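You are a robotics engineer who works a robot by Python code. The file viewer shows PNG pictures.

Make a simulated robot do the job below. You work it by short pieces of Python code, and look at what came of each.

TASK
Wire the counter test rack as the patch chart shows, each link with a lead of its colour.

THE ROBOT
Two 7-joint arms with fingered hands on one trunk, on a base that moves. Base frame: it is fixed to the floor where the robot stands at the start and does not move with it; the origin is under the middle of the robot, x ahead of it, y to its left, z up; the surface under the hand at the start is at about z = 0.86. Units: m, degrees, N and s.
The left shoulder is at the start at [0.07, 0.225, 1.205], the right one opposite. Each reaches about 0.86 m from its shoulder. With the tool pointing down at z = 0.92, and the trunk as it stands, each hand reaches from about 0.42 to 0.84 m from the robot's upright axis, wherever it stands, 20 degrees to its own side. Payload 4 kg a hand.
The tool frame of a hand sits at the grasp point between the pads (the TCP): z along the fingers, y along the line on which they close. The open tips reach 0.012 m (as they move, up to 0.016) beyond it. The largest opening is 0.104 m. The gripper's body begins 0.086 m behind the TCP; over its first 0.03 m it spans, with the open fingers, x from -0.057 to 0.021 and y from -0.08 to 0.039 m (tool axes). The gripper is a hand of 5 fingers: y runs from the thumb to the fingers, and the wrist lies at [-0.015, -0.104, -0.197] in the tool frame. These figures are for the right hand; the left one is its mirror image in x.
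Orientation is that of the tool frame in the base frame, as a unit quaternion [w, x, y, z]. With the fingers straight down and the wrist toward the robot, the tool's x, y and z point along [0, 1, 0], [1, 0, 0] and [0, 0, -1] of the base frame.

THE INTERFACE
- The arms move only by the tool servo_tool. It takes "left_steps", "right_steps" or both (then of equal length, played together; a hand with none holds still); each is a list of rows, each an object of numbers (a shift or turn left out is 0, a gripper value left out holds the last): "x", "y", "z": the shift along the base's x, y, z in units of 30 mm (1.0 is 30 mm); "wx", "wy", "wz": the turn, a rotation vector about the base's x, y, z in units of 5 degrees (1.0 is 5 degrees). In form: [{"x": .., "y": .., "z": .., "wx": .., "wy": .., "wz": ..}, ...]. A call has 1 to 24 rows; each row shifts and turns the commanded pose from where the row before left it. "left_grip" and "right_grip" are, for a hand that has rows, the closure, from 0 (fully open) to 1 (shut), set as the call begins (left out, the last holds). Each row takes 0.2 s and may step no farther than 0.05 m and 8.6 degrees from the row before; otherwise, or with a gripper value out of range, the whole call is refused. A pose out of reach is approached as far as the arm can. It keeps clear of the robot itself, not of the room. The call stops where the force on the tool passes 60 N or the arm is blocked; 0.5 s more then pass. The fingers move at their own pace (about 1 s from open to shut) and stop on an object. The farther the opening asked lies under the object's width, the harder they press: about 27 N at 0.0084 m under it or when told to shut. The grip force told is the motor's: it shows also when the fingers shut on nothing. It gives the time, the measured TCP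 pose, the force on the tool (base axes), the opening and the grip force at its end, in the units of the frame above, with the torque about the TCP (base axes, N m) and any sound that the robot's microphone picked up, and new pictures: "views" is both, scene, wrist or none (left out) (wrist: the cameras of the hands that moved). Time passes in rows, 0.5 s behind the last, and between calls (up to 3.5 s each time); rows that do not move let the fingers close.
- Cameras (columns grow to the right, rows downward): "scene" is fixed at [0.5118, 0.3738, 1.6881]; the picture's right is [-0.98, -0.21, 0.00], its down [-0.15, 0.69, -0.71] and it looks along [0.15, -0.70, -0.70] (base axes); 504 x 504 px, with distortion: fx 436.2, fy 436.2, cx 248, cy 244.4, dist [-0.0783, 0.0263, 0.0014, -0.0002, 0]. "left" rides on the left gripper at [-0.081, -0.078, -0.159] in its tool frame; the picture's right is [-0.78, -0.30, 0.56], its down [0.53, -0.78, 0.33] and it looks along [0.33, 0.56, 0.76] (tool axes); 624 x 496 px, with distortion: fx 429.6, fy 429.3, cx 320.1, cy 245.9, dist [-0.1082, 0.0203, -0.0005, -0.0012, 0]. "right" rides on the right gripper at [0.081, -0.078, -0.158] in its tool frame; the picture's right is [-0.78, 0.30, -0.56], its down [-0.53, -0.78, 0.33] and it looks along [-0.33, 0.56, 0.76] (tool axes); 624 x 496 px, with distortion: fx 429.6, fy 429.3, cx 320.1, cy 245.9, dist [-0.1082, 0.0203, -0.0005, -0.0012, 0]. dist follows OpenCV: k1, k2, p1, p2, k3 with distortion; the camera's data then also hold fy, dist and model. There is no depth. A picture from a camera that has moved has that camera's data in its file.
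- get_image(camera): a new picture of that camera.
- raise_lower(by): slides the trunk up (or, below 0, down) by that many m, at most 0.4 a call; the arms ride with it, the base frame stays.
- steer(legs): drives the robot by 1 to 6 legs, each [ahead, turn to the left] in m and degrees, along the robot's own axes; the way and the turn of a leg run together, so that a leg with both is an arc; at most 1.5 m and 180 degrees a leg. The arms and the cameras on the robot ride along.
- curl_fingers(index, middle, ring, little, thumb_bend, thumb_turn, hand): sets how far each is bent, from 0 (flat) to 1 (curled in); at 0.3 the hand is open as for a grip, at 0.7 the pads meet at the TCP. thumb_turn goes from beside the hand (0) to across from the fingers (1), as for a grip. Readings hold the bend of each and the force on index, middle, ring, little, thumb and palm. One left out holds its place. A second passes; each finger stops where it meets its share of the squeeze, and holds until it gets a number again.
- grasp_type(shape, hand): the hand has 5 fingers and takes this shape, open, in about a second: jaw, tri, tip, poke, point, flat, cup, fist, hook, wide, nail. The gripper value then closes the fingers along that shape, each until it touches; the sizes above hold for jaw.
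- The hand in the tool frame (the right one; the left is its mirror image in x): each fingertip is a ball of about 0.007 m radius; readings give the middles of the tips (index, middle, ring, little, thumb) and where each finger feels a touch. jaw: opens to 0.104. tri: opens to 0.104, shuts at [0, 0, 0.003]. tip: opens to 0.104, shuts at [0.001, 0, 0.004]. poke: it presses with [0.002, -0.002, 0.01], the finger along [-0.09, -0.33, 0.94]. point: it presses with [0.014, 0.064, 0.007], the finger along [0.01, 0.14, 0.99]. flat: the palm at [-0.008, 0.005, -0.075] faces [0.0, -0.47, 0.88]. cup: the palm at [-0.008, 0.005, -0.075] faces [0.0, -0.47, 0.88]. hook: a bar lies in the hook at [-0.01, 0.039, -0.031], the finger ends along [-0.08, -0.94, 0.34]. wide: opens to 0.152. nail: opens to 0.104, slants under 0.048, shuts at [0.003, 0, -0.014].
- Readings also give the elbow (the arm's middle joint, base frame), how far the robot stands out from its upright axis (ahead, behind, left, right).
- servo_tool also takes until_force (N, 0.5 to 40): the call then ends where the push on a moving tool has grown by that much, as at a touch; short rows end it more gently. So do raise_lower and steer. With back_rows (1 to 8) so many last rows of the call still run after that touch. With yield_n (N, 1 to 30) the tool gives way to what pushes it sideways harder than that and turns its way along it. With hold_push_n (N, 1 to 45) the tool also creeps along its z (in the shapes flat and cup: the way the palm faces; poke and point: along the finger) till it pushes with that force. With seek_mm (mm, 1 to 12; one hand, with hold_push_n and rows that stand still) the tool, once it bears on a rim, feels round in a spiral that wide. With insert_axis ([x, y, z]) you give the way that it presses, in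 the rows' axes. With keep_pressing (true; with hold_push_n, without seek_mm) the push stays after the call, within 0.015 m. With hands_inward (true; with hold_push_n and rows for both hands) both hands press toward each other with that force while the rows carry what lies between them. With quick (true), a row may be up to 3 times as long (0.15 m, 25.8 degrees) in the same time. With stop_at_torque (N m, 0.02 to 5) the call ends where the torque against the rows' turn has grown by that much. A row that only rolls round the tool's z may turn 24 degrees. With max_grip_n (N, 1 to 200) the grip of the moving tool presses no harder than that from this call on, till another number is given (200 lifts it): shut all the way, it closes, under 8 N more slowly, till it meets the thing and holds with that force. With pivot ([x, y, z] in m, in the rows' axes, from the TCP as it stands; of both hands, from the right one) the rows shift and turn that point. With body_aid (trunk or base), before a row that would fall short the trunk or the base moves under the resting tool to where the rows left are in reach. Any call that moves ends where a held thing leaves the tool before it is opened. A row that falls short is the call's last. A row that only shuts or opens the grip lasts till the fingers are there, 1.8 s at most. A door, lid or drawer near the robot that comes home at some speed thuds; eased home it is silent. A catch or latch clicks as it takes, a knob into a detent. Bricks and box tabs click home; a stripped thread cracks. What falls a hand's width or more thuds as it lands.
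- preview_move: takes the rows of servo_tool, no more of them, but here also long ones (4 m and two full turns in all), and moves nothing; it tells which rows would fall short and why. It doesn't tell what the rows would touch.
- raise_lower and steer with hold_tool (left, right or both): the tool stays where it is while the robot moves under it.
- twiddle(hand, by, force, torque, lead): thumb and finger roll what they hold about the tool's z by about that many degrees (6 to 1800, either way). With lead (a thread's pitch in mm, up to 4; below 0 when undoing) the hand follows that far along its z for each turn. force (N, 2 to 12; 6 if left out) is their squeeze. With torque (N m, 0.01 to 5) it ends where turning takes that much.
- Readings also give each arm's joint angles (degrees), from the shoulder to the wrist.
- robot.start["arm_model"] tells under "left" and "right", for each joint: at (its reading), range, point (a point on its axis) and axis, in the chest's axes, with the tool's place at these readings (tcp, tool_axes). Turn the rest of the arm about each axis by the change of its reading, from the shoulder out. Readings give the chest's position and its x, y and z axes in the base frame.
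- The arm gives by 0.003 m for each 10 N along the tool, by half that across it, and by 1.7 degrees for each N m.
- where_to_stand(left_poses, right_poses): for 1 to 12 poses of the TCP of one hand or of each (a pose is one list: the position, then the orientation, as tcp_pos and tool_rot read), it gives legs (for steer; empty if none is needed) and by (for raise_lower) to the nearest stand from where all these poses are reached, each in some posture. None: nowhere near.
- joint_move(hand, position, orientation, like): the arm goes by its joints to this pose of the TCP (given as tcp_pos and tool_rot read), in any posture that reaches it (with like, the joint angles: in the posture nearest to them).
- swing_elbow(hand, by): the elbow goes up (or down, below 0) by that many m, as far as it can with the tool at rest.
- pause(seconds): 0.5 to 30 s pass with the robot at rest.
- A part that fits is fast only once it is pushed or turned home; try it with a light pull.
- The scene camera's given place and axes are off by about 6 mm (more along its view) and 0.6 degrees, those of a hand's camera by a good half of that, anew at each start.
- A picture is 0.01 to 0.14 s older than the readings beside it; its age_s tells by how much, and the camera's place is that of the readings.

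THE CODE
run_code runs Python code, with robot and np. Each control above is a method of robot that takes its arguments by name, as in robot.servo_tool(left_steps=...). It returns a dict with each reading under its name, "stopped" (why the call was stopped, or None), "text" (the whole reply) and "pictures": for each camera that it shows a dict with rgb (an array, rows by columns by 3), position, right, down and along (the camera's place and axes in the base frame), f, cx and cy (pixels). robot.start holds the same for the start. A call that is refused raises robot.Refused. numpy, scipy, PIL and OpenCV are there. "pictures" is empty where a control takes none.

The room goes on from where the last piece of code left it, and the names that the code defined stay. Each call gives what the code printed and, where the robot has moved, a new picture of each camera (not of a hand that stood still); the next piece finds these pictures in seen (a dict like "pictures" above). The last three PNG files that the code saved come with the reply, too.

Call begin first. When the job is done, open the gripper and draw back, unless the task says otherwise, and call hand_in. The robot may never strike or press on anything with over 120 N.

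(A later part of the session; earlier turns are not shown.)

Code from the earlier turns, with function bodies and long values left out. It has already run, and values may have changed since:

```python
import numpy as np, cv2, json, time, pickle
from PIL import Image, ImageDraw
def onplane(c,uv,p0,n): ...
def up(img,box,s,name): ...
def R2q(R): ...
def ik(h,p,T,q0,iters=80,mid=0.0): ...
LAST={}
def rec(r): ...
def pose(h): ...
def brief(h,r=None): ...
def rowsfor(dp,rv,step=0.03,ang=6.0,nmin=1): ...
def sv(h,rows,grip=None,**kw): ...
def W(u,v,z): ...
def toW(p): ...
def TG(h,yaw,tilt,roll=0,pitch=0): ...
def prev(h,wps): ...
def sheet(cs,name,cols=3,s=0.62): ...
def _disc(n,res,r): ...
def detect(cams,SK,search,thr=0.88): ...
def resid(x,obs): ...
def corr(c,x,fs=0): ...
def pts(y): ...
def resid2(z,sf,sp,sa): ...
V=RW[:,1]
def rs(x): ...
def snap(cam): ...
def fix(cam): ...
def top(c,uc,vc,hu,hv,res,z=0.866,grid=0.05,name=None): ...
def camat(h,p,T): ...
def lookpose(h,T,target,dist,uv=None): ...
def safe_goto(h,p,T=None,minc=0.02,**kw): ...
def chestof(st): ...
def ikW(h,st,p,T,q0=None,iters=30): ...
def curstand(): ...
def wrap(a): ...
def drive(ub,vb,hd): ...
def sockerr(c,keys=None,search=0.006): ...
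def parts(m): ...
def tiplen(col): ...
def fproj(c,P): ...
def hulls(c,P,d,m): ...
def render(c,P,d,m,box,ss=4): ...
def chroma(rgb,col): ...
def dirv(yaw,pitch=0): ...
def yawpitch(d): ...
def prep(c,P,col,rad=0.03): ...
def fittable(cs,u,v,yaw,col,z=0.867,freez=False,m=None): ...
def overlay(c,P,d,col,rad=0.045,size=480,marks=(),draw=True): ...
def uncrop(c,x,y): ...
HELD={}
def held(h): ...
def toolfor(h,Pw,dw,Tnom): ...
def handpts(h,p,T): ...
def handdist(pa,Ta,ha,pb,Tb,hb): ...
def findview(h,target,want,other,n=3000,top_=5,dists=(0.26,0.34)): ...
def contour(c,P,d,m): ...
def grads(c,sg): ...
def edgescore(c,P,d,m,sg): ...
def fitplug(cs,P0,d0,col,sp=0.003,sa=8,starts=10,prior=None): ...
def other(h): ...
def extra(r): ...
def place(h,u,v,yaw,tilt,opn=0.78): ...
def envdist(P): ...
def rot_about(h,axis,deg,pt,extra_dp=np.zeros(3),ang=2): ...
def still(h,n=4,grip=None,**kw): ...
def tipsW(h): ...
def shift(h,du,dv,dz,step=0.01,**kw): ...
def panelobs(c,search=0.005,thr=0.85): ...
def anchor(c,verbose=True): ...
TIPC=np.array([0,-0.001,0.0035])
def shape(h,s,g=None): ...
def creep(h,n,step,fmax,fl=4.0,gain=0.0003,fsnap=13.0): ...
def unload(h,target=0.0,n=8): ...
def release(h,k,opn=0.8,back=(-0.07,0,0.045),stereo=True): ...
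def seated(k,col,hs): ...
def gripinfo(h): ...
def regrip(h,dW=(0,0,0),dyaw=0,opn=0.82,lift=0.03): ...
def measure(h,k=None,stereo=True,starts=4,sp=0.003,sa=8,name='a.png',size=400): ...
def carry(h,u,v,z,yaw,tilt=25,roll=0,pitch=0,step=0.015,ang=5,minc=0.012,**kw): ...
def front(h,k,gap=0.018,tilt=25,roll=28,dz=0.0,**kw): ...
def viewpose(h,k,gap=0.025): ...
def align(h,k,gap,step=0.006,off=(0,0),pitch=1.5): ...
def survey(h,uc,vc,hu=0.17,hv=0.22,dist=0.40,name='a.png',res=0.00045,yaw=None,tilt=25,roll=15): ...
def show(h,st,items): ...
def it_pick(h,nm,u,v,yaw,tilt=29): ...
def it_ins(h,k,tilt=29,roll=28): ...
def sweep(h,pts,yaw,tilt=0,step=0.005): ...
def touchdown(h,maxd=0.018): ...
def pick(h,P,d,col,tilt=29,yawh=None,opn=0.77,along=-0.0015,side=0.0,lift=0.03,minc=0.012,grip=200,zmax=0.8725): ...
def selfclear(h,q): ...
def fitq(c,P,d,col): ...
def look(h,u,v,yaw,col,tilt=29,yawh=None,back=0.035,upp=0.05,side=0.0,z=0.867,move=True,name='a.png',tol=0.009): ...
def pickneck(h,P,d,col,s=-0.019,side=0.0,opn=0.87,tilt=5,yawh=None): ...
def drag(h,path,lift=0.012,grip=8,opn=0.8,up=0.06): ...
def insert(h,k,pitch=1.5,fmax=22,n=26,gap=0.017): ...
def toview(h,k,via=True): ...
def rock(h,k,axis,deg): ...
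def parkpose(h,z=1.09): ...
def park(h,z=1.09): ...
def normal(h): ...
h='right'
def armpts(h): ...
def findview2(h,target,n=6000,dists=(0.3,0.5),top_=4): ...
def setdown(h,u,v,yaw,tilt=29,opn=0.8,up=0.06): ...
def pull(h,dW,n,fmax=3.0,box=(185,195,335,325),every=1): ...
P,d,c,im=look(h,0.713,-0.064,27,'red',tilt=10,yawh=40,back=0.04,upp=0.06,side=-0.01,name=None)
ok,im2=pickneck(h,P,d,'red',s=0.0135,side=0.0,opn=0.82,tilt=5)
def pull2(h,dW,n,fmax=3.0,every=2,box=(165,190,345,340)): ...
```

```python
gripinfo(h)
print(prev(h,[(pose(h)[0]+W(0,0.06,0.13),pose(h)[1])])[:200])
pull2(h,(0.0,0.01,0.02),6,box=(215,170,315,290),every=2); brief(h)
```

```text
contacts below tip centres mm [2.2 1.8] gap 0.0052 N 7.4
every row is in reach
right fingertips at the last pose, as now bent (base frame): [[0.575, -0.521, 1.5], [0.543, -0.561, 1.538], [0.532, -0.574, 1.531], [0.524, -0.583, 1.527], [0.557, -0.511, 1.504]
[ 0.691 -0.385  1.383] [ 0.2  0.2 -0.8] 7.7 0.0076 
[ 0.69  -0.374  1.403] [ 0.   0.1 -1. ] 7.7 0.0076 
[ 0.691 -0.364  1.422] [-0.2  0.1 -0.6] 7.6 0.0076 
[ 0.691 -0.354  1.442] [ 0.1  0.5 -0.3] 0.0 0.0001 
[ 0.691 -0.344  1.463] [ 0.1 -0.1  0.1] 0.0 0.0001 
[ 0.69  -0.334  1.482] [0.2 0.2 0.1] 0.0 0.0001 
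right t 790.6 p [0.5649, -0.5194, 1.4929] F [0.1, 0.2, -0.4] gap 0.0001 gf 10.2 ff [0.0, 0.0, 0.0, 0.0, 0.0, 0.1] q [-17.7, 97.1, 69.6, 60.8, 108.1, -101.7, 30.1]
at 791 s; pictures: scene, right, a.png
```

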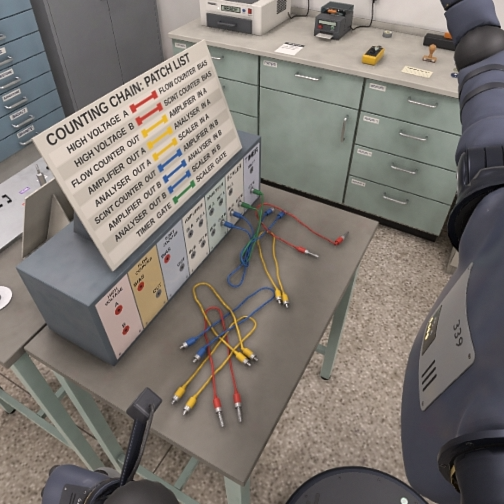

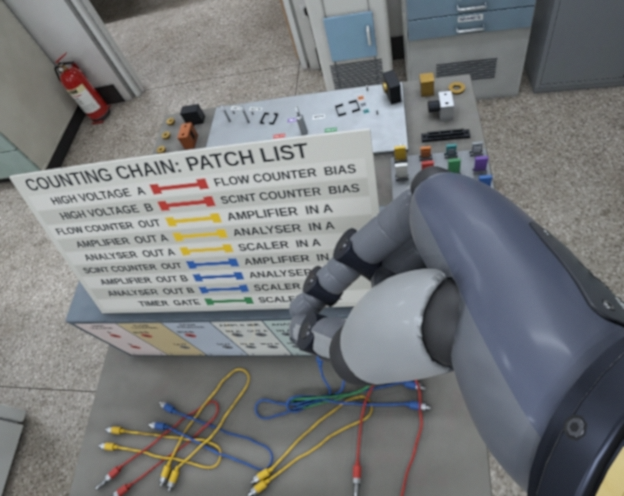

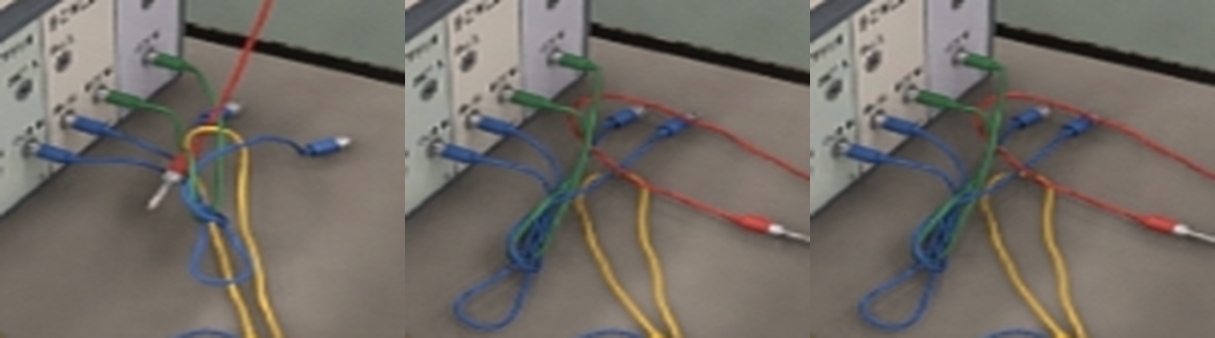

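```python
HELD.pop(h,None); sv(h,[{}],0.85)
safe_goto(h,W(0.68,-0.2,1.15),TG(h,80,20)); brief(h)
park('right'); brief('right')
drive(0.2,-0.28,-12)
c=survey('left',0.69,-0.24,hu=0.18,hv=0.24,dist=0.42,res=0.00045,yaw=-95,tilt=22,roll=10)
```

```text
right t 794.9 p [0.5895, -0.394, 1.1506] F [-0.5, -0.1, 0.9] gap 0.0139 gf 0.1 ff [0.0, 0.0, 0.0, 0.1, 0.0, 0.0] q [-31.7, 57.8, 48.8, 122.1, 70.7, -72.6, 33.0]  
right t 797.5 p [0.6873, -0.1495, 1.0893] F [-0.2, -0.4, 0.8] gap 0.0139 gf 0.0 ff [0.0, 0.0, 0.0, 0.0, 0.0, 0.0] q [21.2, 50.9, -28.5, 132.8, 33.1, -81.5, 72.4]  
drive [[0.0, -100.006], [0.461, 0.0], [0.0, 78.357]] None [  0.208  -0.282 -11.774   1.356]
cam [ 0.5809 -0.1303  1.2585]
at 809 s; pictures: scene, right, left, a.png
```

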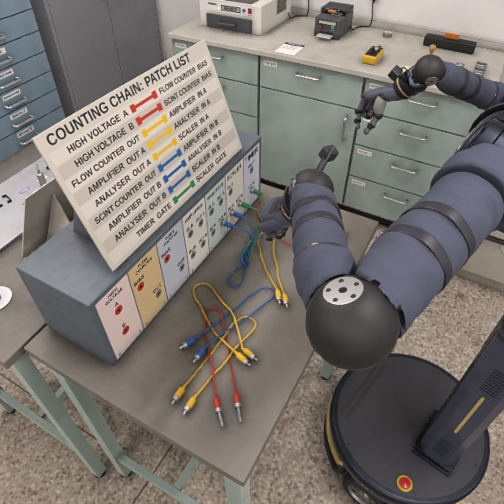

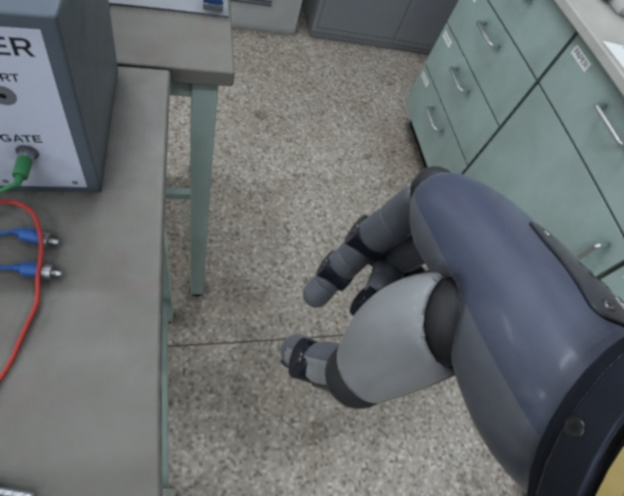

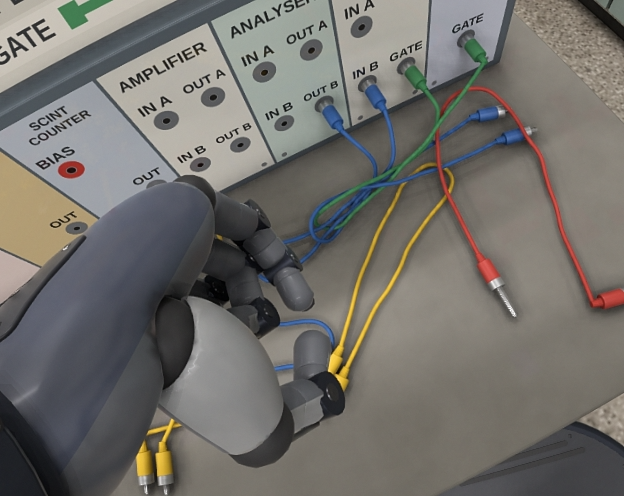

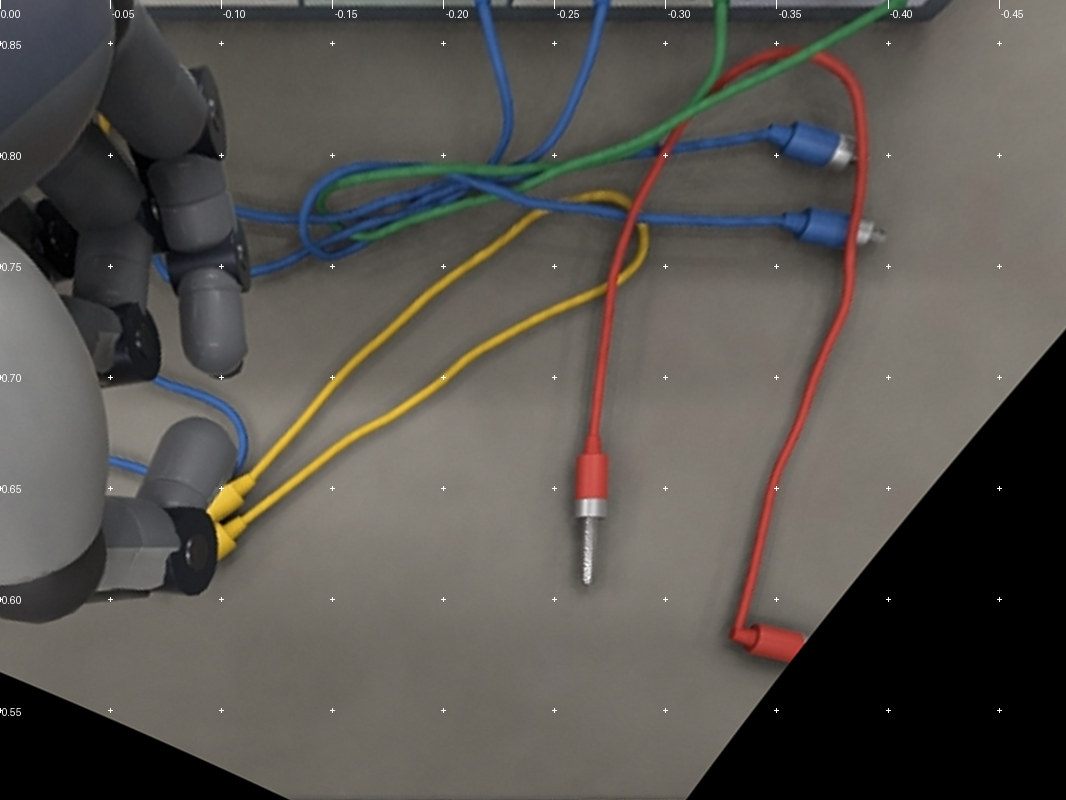

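```python
h='left'; shape(h,'nail',0.77)
Pq,dq=fittable([c],0.58,-0.35,-102,'red'); print(toW(Pq),yawpitch(dq))
P,d,c2,im=look(h,0.58,-0.351,-100,'red',tilt=28,name=None); brief(h)
ok=pick(h,P,d,'red',tilt=28,along=0.001)
```

```text
[ 0.5803 -0.3488  0.867 ] (-105.85561285125296, 0.0)
plug [ 0.5802 -0.3474  0.867 ] -104.3 cover 0.93 selfclear 0.106
left t 812.9 p [0.4625, -0.4813, 0.9008] F [-0.2, -0.4, 0.2] gap 0.0231 gf 0.1 ff [0.1, 0.0, 0.1, 0.0, 0.1, 0.0] q [4.4, 35.7, -54.0, 119.3, -1.9, -52.8, 79.3]  
touch True tips z [0.8681 0.8692] ff [2.7, 0.1, 0.0, 0.0, 0.0, 0.1] Fz 2.67
left t 822.6 p [0.4487, -0.51, 0.8828] F [0.0, 0.7, 0.0] gap 0.0076 gf 12.0 ff [11.6, 0.0, 0.1, 0.0, 11.5, 0.1] q [7.8, 31.3, -57.3, 113.0, 0.5, -50.3, 75.2]  
contacts below tip centres mm [1.5 2.2] gap 0.0076 N 11.6
fit [263, 249] moved [-1.2 -0.8  0. ] yaw/pitch [-108.5    3.7] loc [ -2.6  -1.9 -13.5]
at 823 s; pictures: scene, left, a.png
```

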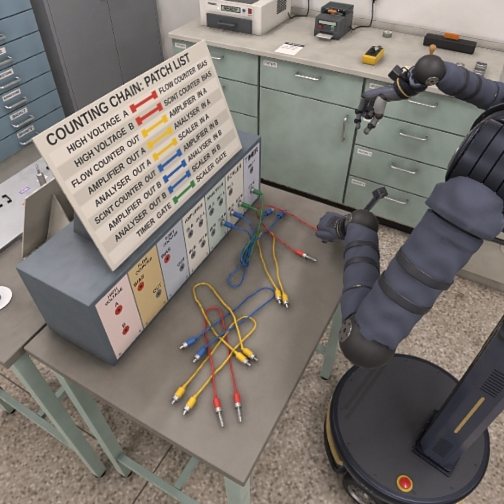

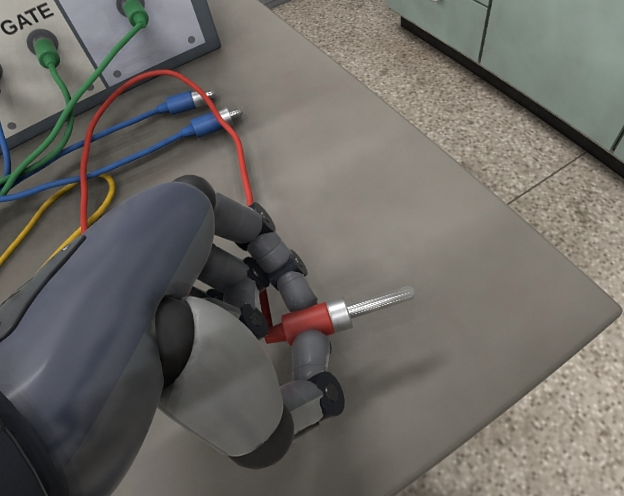

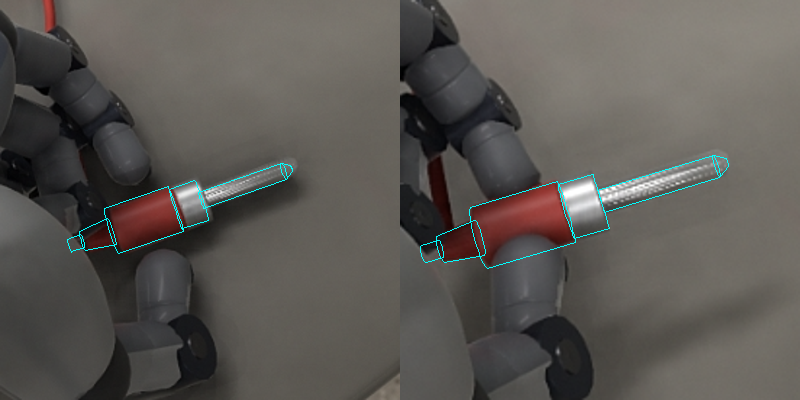

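```python
carry(h,0.52,-0.42,0.95,-110,28,step=0.008); print(still(h))
carry(h,0.51,-0.44,1.03,-100,28,step=0.008); print(still(h)); brief(h)
```

```text
[ 0.0156 -0.1837 -0.4   ]
[-0.0219 -0.3317 -0.34  ]
left t 830.9 p [0.3562, -0.5757, 1.0185] F [0.6, 0.6, 0.4] gap 0.0076 gf 12.3 ff [12.1, 0.1, 0.0, 0.1, 11.8, 0.1] q [8.7, 5.8, -64.6, 126.5, -18.2, -91.7, 75.4]
at 831 s; pictures: scene, left
```

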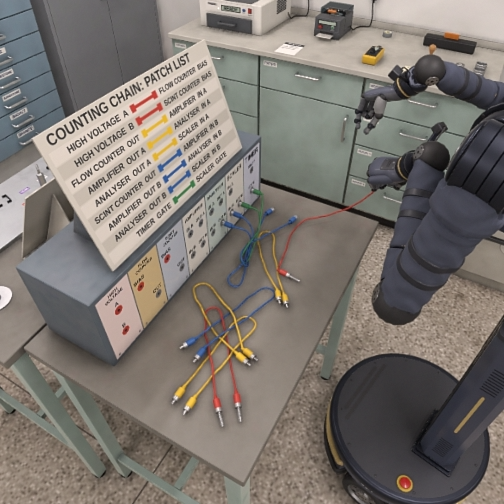

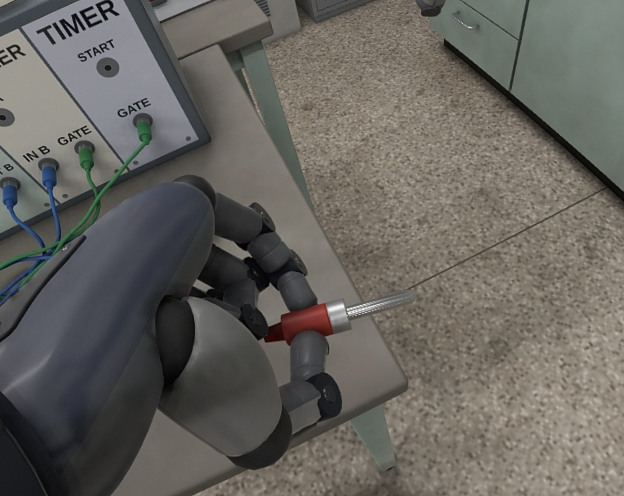

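```python
carry(h,0.55,-0.36,1.14,-100,28,step=0.01)
carry(h,0.54,-0.25,1.07,-100,28,step=0.01)
carry(h,0.54,-0.33,0.97,-95,28,step=0.01)
carry(h,0.56,-0.40,0.90,-80,28,step=0.01)
setdown(h,0.565,-0.405,-80,28)
c=survey('left',0.69,-0.26,hu=0.19,hv=0.23,dist=0.42,res=0.00045,yaw=-95,tilt=22,roll=10)
```

```text
Traceback (most recent call last):
  File "code95", line 2, in <module>
    carry(h,0.55,-0.36,1.14,-100,28,step=0.01)
    ~~~~~^^^^^^^^^^^^^^^^^^^^^^^^^^^^^^^^^^^^^
RuntimeError: left hand would fall short: row 1 (row 1: joint 4 at its end (1 is at the shoulder); short by 0.006 m and 0.0 degrees; the last pose is in reach with the trunk moved by 0.05 m; with body_aid the robot looks for a place from which the rows are in reach)
left fingertips at the last pose, as now bent (base frame): [[0.427, -0.515, 1.141], [0.427, -0.482, 1.177], [0.431, -0.465, 1.176], [0.437, -0.453, 1.176], [0.407, -0.502, 1.142]][0.1715 0.2894 0.3039]
at 831 s; pictures: scene
```

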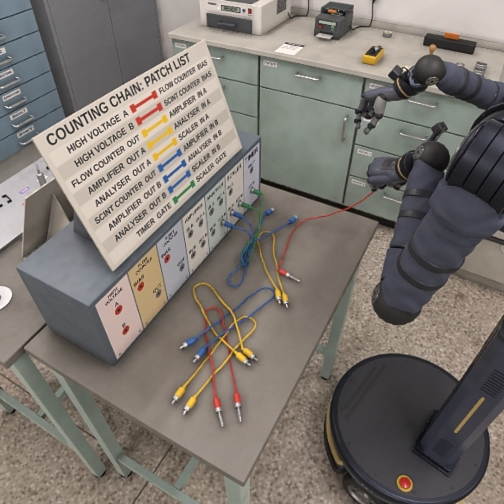

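```python
carry(h,0.55,-0.40,1.11,-140,28,step=0.01)
carry(h,0.545,-0.28,1.04,-150,28,step=0.01)
carry(h,0.545,-0.34,0.96,-125,28,step=0.01)
carry(h,0.565,-0.395,0.90,-100,28,step=0.01)
setdown(h,0.57,-0.40,-95,28)
c=survey('left',0.69,-0.26,hu=0.19,hv=0.23,dist=0.42,res=0.00045,yaw=-95,tilt=22,roll=10)
```

```text
down at [ 0.5716 -0.4003  0.8695] [-0.3  0.5  0.3]
cam [ 0.5813 -0.1511  1.2599]
at 852 s; pictures: scene, left, a.png
```

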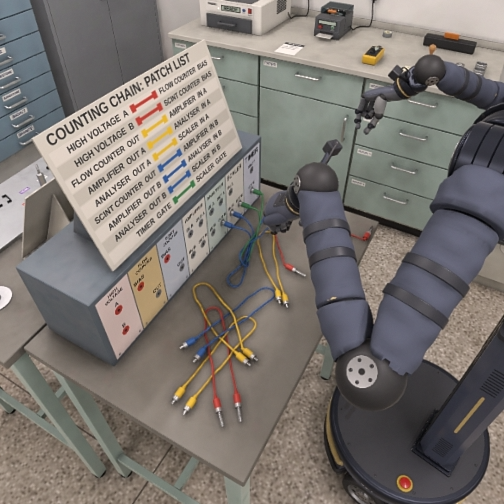

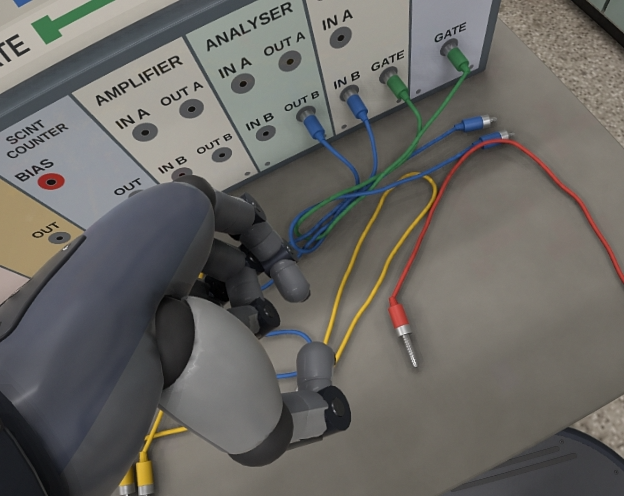

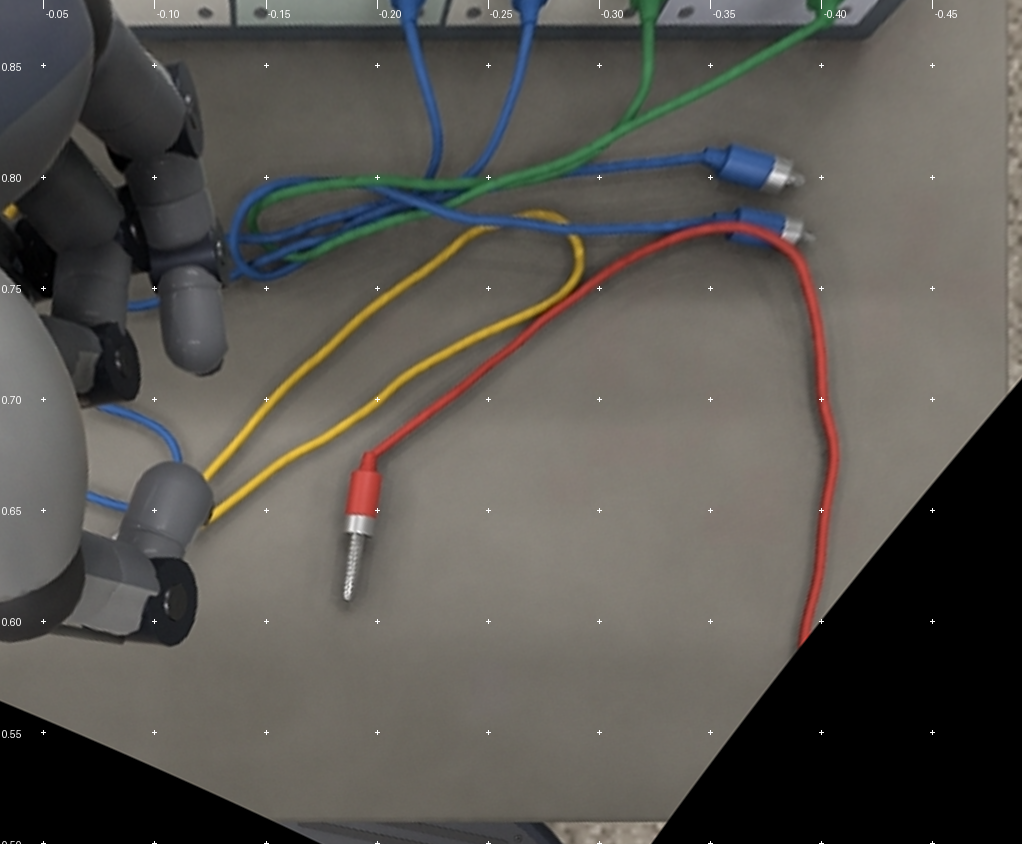

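```python
safe_goto(h,W(0.66,-0.17,0.98),TG(h,-145,25))
P,d,c2,im=look(h,0.657,-0.193,173,'red',tilt=25,yawh=-175,name=None); brief(h)
ok=pick(h,P,d,'red',tilt=26,yawh=-183,along=0.001)
```

```text
plug [ 0.6563 -0.193   0.867 ] 169.2 cover 0.93 selfclear 0.073
left t 856.0 p [0.5986, -0.3903, 0.9052] F [1.4, -0.2, 0.2] gap 0.0215 gf 0.1 ff [0.0, 0.0, 0.0, 0.0, 0.1, 0.1] q [27.9, 33.7, -34.4, 75.9, 85.4, -82.1, -50.5]  
touch True tips z [0.8691 0.8695] ff [0.2, 0.1, 0.0, 0.0, 0.2, 0.1] Fz 0.78
left t 867.1 p [0.5642, -0.3786, 0.8826] F [0.0, 0.0, 0.5] gap 0.006 gf 12.7 ff [13.4, 0.0, 0.0, 0.0, 13.1, 0.1] q [26.2, 32.8, -37.1, 76.2, 84.8, -84.9, -55.3]  
contacts below tip centres mm [-0.2  0.4] gap 0.006 N 13.4
fit [262, 187] moved [ 0.3  0.9 -0.6] yaw/pitch [170.8  -0.2] loc [ -1.1  -1.9 -13.5]
at 867 s; pictures: scene, left, a.png
```

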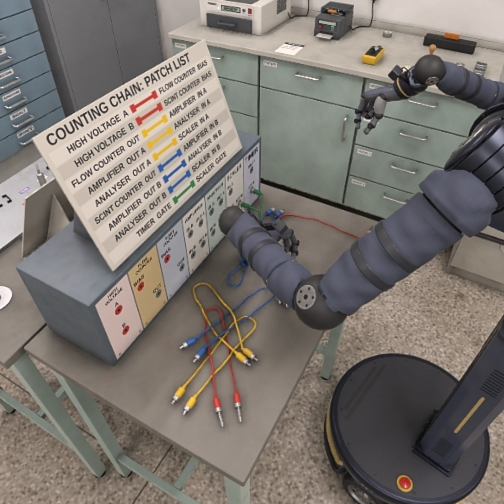

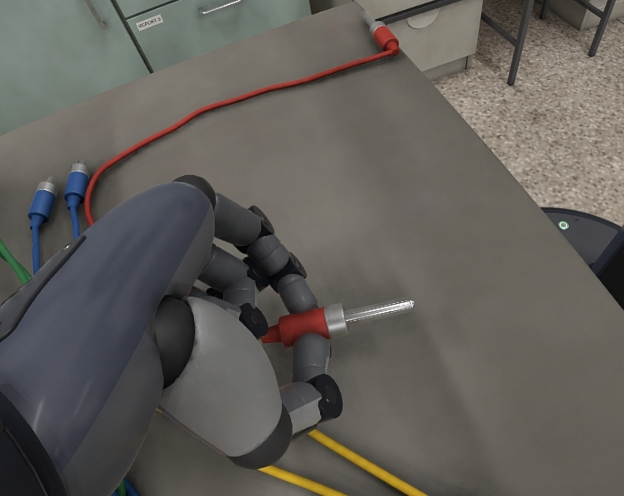

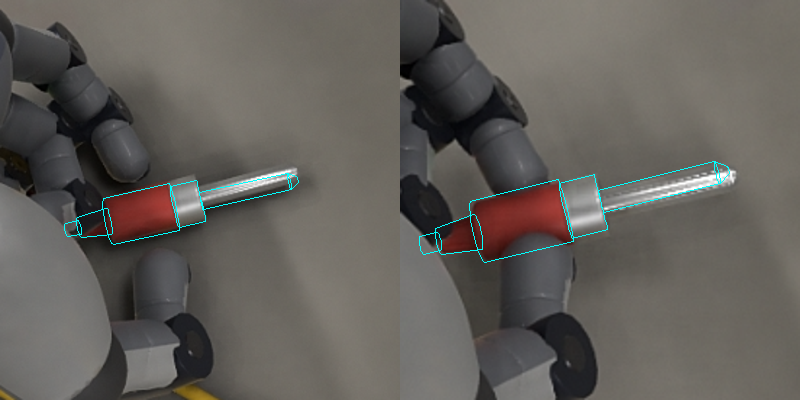

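```python
carry(h,0.62,-0.08,0.94,-180,26,step=0.01)
carry(h,0.575,0.07,0.93,-190,26,step=0.008); print(still(h))
carry(h,0.56,0.125,0.92,-195,26,step=0.006); print(still(h)); brief(h)
s_=snap('scene'); top(s_,0.66,-0.1,0.19,0.42,0.0008,name='a.png');
```

```text
[-0.0483 -0.0466 -0.2   ]
[-0.2058 -0.0121 -0.4   ]
left t 879.8 p [0.566, -0.0477, 0.9086] F [-0.2, 0.1, 0.5] gap 0.0055 gf 12.7 ff [12.0, 0.0, 0.0, 0.0, 11.7, 0.1] q [-4.6, 65.8, -16.1, 75.7, 104.8, -93.4, -91.9]
at 880 s; pictures: scene, left, a.png
```

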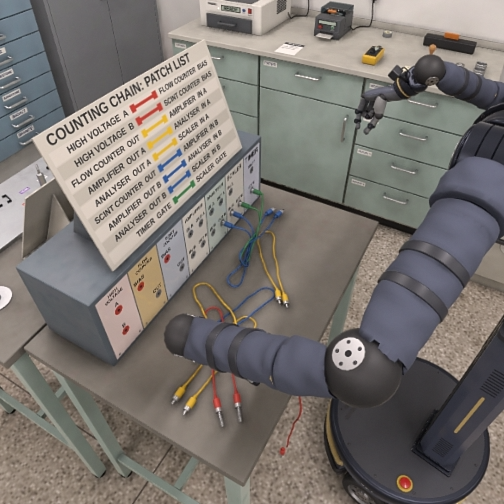

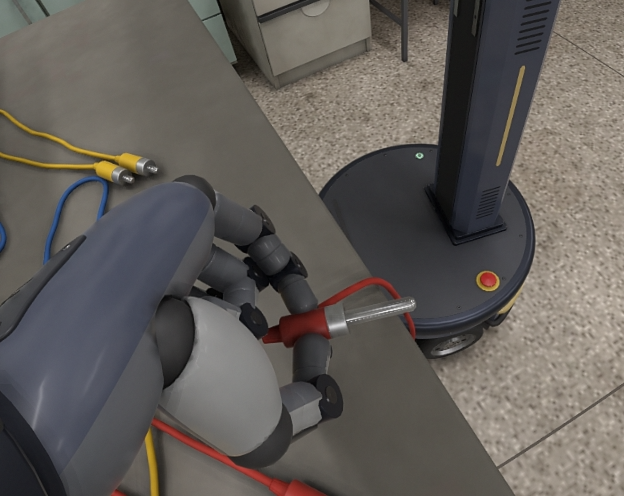

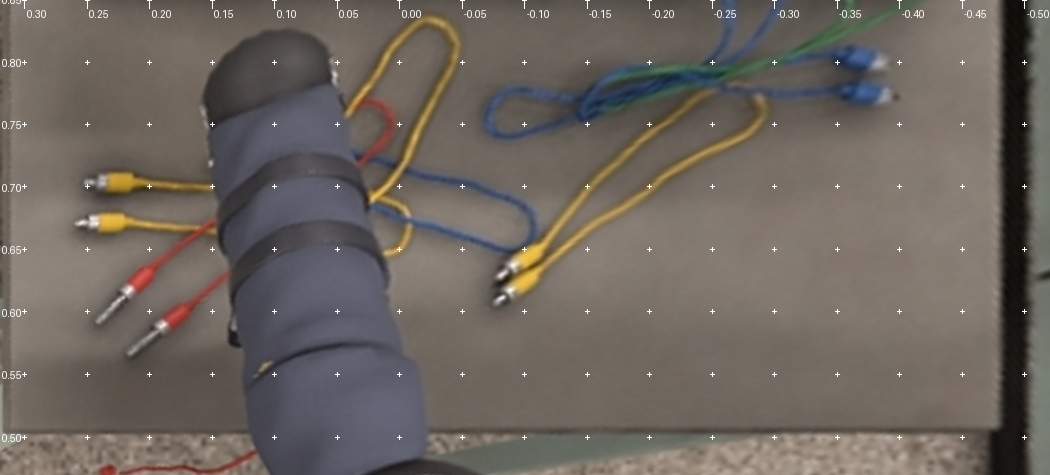

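```python
carry(h,0.53,0.15,1.02,-165,26,0,10,step=0.012)
carry(h,0.51,0.17,1.20,-125,26,0,35,step=0.015); print(still(h)); brief(h)
carry(h,0.50,0.15,1.40,-105,26,0,55,step=0.012); print(still(h)); brief(h)
carry(h,0.51,0.12,1.47,-105,26,0,55,step=0.01); print(still(h)); brief(h)
r=rec(robot.pause(seconds=3))
```

```text
[ 0.0746 -0.0709 -0.66  ]
left t 890.2 p [0.5297, 0.0028, 1.192] F [0.4, -0.5, 0.1] gap 0.0054 gf 12.3 ff [11.8, 0.0, 0.1, 0.0, 11.5, 0.0] q [-53.0, 52.6, 69.4, 89.3, 134.4, -107.1, -12.8]  
[ 0.0741 -0.2702 -0.28  ]
left t 895.1 p [0.5183, -0.0209, 1.3987] F [0.4, -0.6, -0.3] gap 0.0054 gf 12.3 ff [11.7, 0.0, 0.0, 0.1, 11.5, 0.0] q [-46.5, 50.6, 95.1, 99.7, 148.9, -99.2, 39.6]  
[-0.2155  0.1526 -0.5   ]
left t 898.1 p [0.5173, -0.0496, 1.467] F [-0.3, 0.4, -1.0] gap 0.0054 gf 12.5 ff [11.7, 0.1, 0.0, 0.0, 11.5, 0.1] q [-42.9, 58.6, 101.0, 101.9, 148.7, -95.9, 52.6]
at 901 s; pictures: scene, left
```

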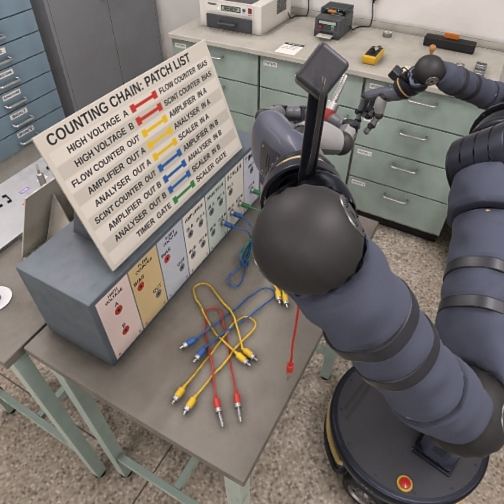

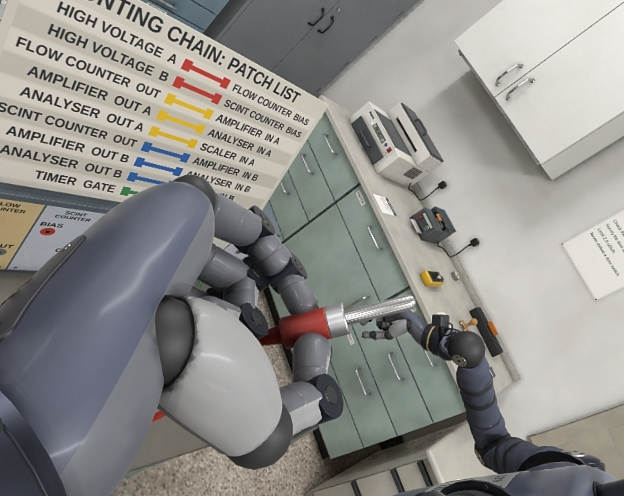

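```python
s_=snap('scene'); P,d=held(h); tail=P-d*0.02; print(toW(tail))
for uv in [(289,366),(288.5,375)]: print(toW(onplane(s_,uv,tail,V)))
up(s_['rgb'],(250,320,330,400),5,'a.png')
```

```text
[0.5124 0.1316 1.4539]
[0.5116 0.1316 0.9893]
[0.5104 0.1316 0.9578]
at 901 s; pictures: a.png
```

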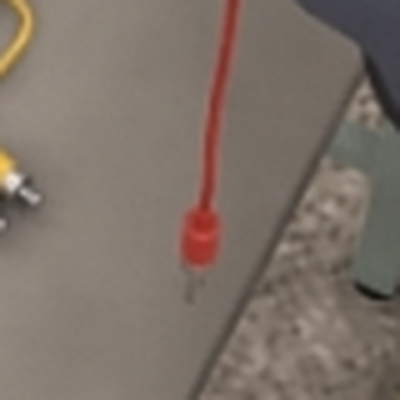

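```python
carry(h,0.575,0.10,1.42,-105,26,0,55,step=0.006); rec(robot.pause(seconds=2))
carry(h,0.578,0.07,1.35,-110,26,0,50,step=0.006)
carry(h,0.585,-0.03,1.27,-125,26,0,40,step=0.008); brief(h)
s1=snap('scene')
carry(h,0.59,-0.17,1.15,-135,26,0,20,step=0.008); brief(h)
carry(h,0.60,-0.30,1.02,-125,26,0,10,step=0.008); brief(h)
carry(h,0.61,-0.385,0.90,-100,26,0,0,step=0.008); brief(h); print(still(h))
s_=snap('scene'); top(s_,0.66,-0.1,0.19,0.42,0.0008,name='a.png');
```

```text
left t 913.4 p [0.5421, -0.2113, 1.2649] F [-0.4, -0.1, -0.9] gap 0.0053 gf 11.9 ff [13.0, 0.0, 0.1, 0.1, 12.4, 0.1] q [-41.1, 61.4, 55.7, 118.4, 136.9, -75.9, 15.8]  
left t 919.0 p [0.5059, -0.3473, 1.1382] F [-0.4, 0.3, -0.8] gap 0.0053 gf 12.2 ff [13.0, 0.0, 0.0, 0.1, 12.3, 0.0] q [-41.7, 96.7, 19.9, 130.4, 129.8, -27.5, -1.0]  
Traceback (most recent call last):
  File "code101", line 7, in <module>
    carry(h,0.60,-0.30,1.02,-125,26,0,10,step=0.008); brief(h)
    ~~~~~^^^^^^^^^^^^^^^^^^^^^^^^^^^^^^^^^^^^^^^^^^^
RuntimeError: left hand would fall short: row 2 (row 2: joint 1, 2 at its end (1 is at the shoulder); short by 0.038 m and 3.0 degrees; another posture of the arm reaches the last pose; with body_aid the robot looks for a place from which the rows are in reach)
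left fingertips at the last pose, as now bent (base frame): [[0.489, -0.474, 1.023], [0.509, -0.441, 1.052], [0.518, -0.427, 1.048], [0.528, -0.418, 1.045], [0.475, -0.456, 1.022]][0.1507 0.1921 0.2082]
at 919 s; pictures: scene, left
```

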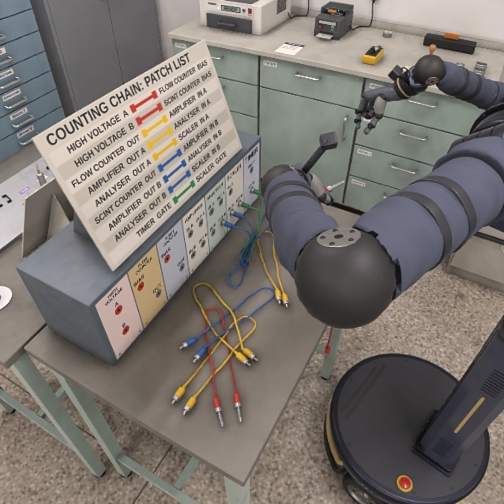

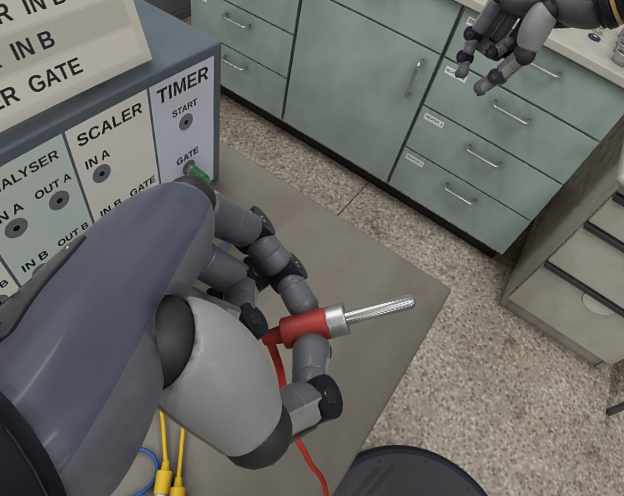

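```python
p,T=pose(h); o,C=chestof(curstand()); qq,e,m=ik(h,C.T@(p-o),C.T@T,np.array([25,75,-45,130,110,-40,10.]),iters=60); print(qq,e,m)
r=rec(robot.joint_move(hand=h,position=p.tolist(),orientation=R2q(T),like=qq.tolist())); brief(h)
r=rec(robot.swing_elbow(hand=h,by=-0.12)); brief(h)
carry(h,0.60,-0.33,1.25,-120,26,0,35,step=0.012); brief(h)
carry(h,0.64,-0.36,1.44,-115,26,0,55,step=0.01); brief(h)
carry(h,0.68,-0.36,1.45,-115,26,0,55,step=0.005); rec(robot.pause(seconds=8))
```

```text
[ 23.5319  85.9523 -40.7304 130.4553 116.9887 -35.4588   9.4691] 5.72930950535909e-05 13.544736442710786
left t 925.7 p [0.506, -0.3459, 1.1382] F [0.4, 0.1, -0.2] gap 0.0054 gf 12.1 ff [12.5, 0.0, 0.0, 0.1, 12.4, 0.0] q [-67.6, 92.3, 49.1, 131.1, 122.9, -31.6, 5.6]  
left t 926.3 p [0.5062, -0.3477, 1.1366] F [-0.1, 0.3, -0.5] gap 0.0054 gf 12.0 ff [12.6, 0.0, 0.1, 0.0, 12.6, 0.0] q [-67.6, 93.0, 49.1, 130.7, 123.4, -31.8, 5.5]  
left t 930.4 p [0.4663, -0.5039, 1.2439] F [-0.8, -0.3, -0.3] gap 0.0054 gf 12.6 ff [12.0, 0.0, 0.0, 0.0, 11.9, 0.0] q [-42.4, 135.5, 30.1, 138.0, 134.6, 15.0, 42.9]  
left t 935.0 p [0.4964, -0.547, 1.4365] F [-0.4, 0.0, -0.2] gap 0.0055 gf 12.4 ff [11.7, 0.0, 0.0, 0.1, 11.5, 0.0] q [-39.8, 128.1, 54.5, 127.5, 143.4, 1.4, 63.5]
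at 945 s; pictures: scene, left
```

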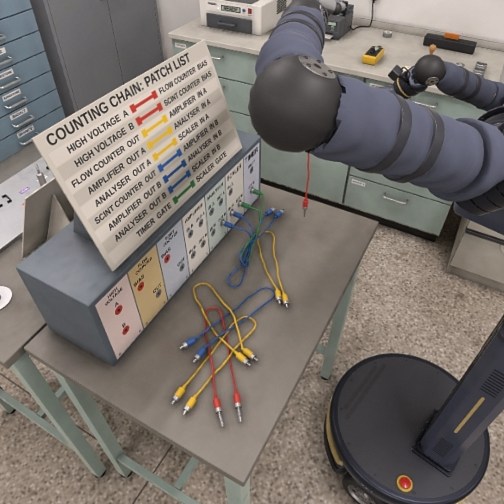

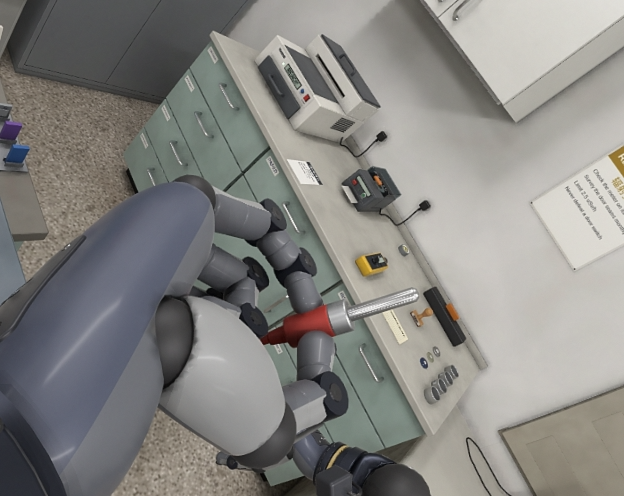

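```python
def wp(h,u,v,z,yaw,tilt=26,roll=0,pitch=0): return toolfor(h,W(u,v,z),dirv(yaw,pitch),TG(h,yaw,tilt,roll,pitch))
path=[(0.685,-0.35,1.38,-115,26,0,55),(0.66,-0.26,1.29,-120,26,0,45),(0.62,-0.12,1.16,-135,26,0,25),(0.585,0.01,1.01,-155,26,0,10),(0.56,0.10,0.89,-175,26,0,0)]
print(prev(h,[wp(h,*a) for a in path])[:420]); print(toW(LAST['left_elbow']))
r=rec(robot.swing_elbow(hand=h,by=-0.3)); brief(h); print(toW(LAST['left_elbow']))
print(prev(h,[wp(h,*a) for a in path])[:420])
```

```text
every row is in reach
left fingertips at the last pose, as now bent (base frame): [[0.558, -0.082, 0.891], [0.593, -0.075, 0.926], [0.61, -0.075, 0.924], [0.624, -0.075, 0.924], [0.563, -0.06, 0.892]]
[0.5372 0.1362 1.4824]
left t 946.6 p [0.5356, -0.5563, 1.4458] F [0.1, -0.1, -0.8] gap 0.0055 gf 12.4 ff [12.2, 0.0, 0.1, 0.0, 12.2, 0.0] q [-64.0, 124.6, 82.4, 118.9, 106.7, -15.3, 91.4]  
[0.5554 0.1435 1.4373]
every row is in reach
left fingertips at the last pose, as now bent (base frame): [[0.558, -0.082, 0.891], [0.592, -0.075, 0.926], [0.61, -0.075, 0.924], [0.623, -0.075, 0.924], [0.562, -0.06, 0.892]]
at 947 s; pictures: scene
```

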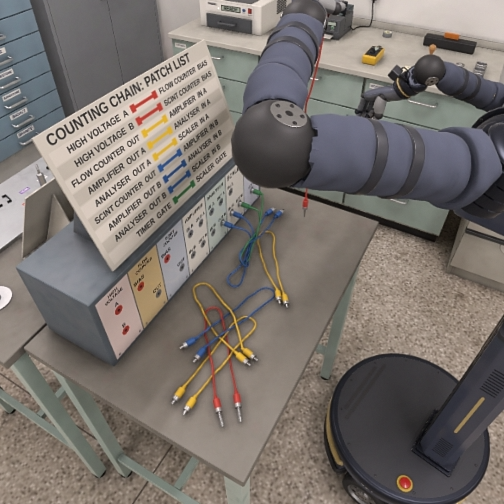

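```python
path=[(0.685,-0.345,1.385,-115,26,0,55),(0.66,-0.24,1.33,-120,26,0,48),(0.63,-0.10,1.26,-130,26,0,35),(0.59,0.02,1.13,-150,26,0,20),(0.57,0.085,0.99,-168,26,0,8),(0.56,0.10,0.90,-180,26,0,0)]
print(prev(h,[wp(h,*a) for a in path])[:200]); ims=[]
for a in path:
    carry(h,*a,step=0.007); ims.append(np.array(Image.fromarray(snap('scene')['rgb']).crop((180,150,400,420))))
brief(h); sheet(ims,'a.png',6,0.95)
```

```text
every row is in reach
left fingertips at the last pose, as now bent (base frame): [[0.557, -0.081, 0.901], [0.592, -0.078, 0.936], [0.609, -0.079, 0.934], [0.622, -0.081, 0.934], [0.563, -0.06, 0.902]
left t 973.5 p [0.5584, -0.0735, 0.8884] F [-0.6, 0.3, -0.3] gap 0.0055 gf 12.2 ff [11.5, 0.0, 0.1, 0.0, 11.8, 0.0] q [-11.0, 65.5, -14.5, 77.3, 111.7, -81.5, -83.7]
at 974 s; pictures: scene, left, a.png
```

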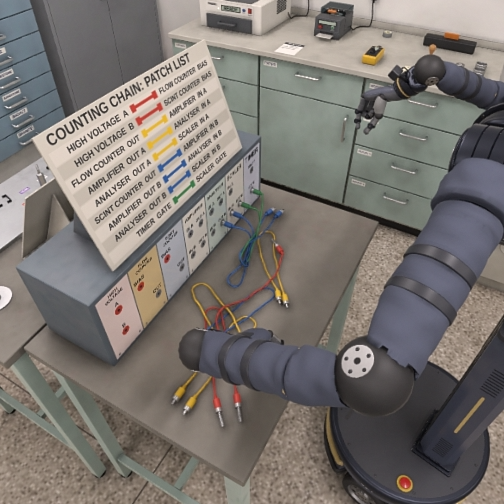

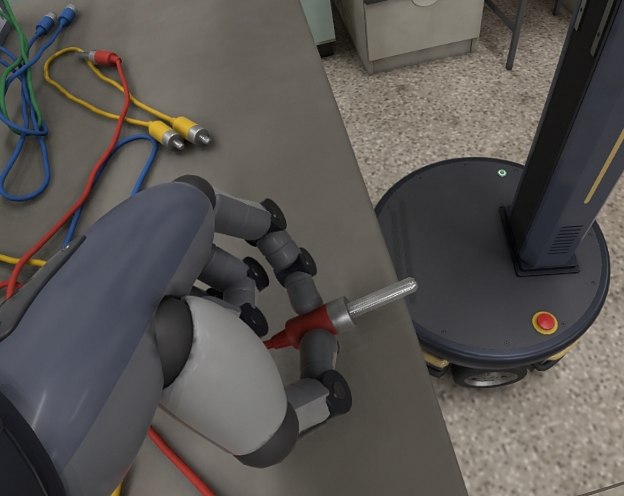

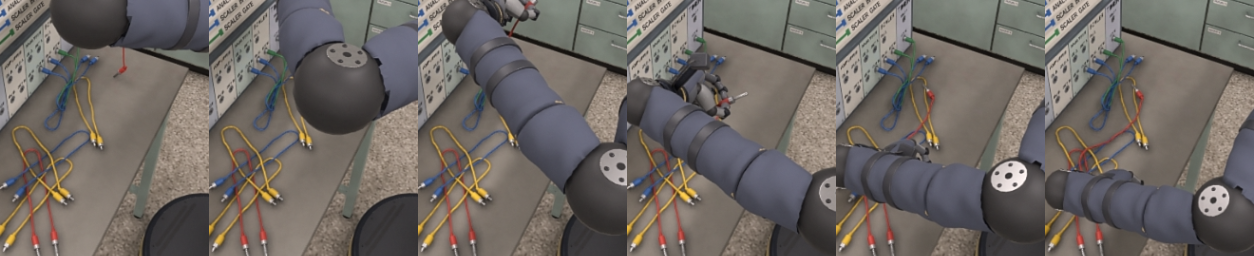

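```python
carry(h,0.575,0.06,1.02,-165,26,0,0,step=0.008); brief(h)
carry(h,0.60,-0.15,1.00,-140,26,0,0,step=0.01); brief(h)
carry(h,0.60,-0.33,0.96,-110,26,0,0,step=0.01); brief(h)
carry(h,0.60,-0.40,0.90,-95,26,0,0,step=0.008); brief(h)
top(snap('scene'),0.66,-0.1,0.19,0.42,0.0008,name='a.png');
```

```text
left t 978.3 p [0.5598, -0.1162, 1.0065] F [-0.6, 0.2, 0.2] gap 0.0051 gf 12.1 ff [11.5, 0.1, 0.1, 0.0, 11.7, 0.0] q [-47.1, 74.6, 25.3, 100.1, 122.0, -71.9, -61.0]  
left t 983.1 p [0.5255, -0.3289, 0.9864] F [-0.2, 0.4, 0.3] gap 0.0051 gf 12.5 ff [11.6, 0.1, 0.0, 0.0, 11.7, 0.0] q [-4.5, 66.4, -23.0, 123.2, 77.6, -42.5, 5.9]  
left t 987.5 p [0.4725, -0.4977, 0.947] F [-1.6, -0.7, -0.6] gap 0.0051 gf 11.8 ff [11.6, 0.0, 0.0, 0.0, 11.7, 0.1] q [-3.2, 21.0, -35.1, 123.6, 7.9, -63.9, 50.2]  
left t 990.6 p [0.4537, -0.5682, 0.8868] F [0.9, 0.2, -0.8] gap 0.0051 gf 12.4 ff [11.6, 0.0, 0.1, 0.0, 11.7, 0.0] q [-0.8, 9.0, -46.7, 106.6, -18.2, -61.7, 74.6]
at 991 s; pictures: scene, left, a.png
```

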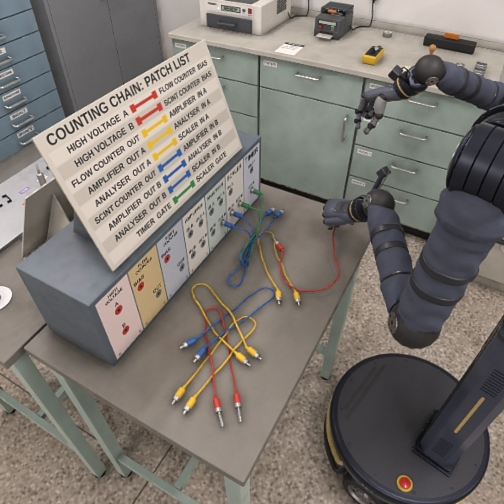

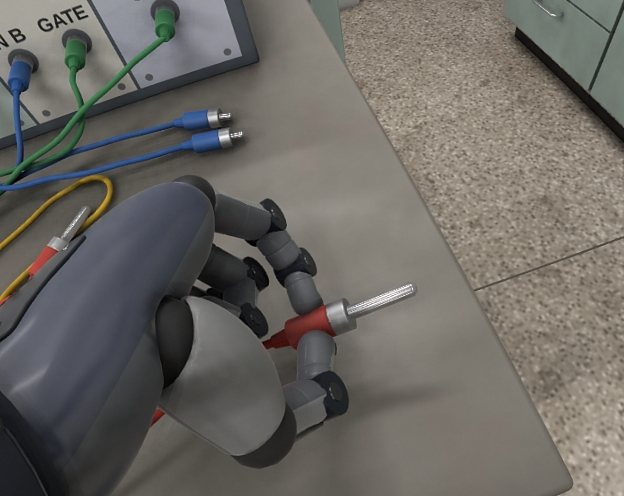

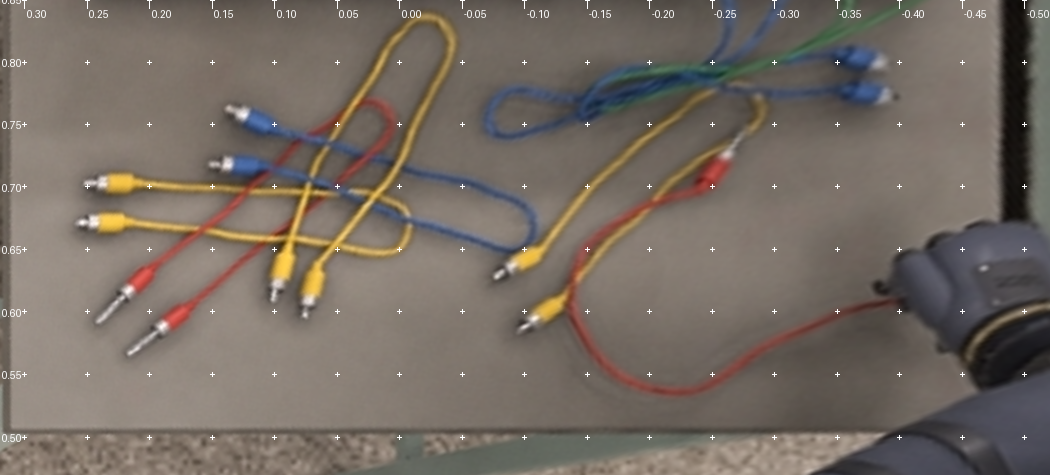

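```python
setdown(h,0.63,-0.37,-65,26)
shape(h,'tip',0.87)
safe_goto(h,W(0.72,-0.33,0.96),TG(h,-92,10))
P,d,c,im=look(h,0.776,-0.369,-95,'blue',tilt=10,back=0.03,upp=0.085,side=-0.045,name=None); brief(h)
Pa,da=fittable([c],0.803,-0.366,-103,'blue'); print(toW(Pa),yawpitch(da))
sheet([im,top(c,0.78,-0.36,0.08,0.08,0.0004,z=0.867,grid=0.02)],'a.png',2,1)
```

```text
down at [ 0.6309 -0.3683  0.8711] [-0.   0.7  0.4]
plug [ 0.7753 -0.3693  0.867 ] -99.0 cover 0.95 selfclear 0.106
left t 1007.0 p [0.6009, -0.5391, 0.9551] F [1.8, 0.6, 0.3] gap 0.0139 gf 0.1 ff [0.0, 0.0, 0.0, 0.1, 0.0, 0.0] q [24.2, 17.8, -44.6, 104.1, 5.1, -79.0, 57.9]  
[ 0.8027 -0.3645  0.867 ] (-103.57610723723562, 0.0)
at 1007 s; pictures: scene, left, a.png
```

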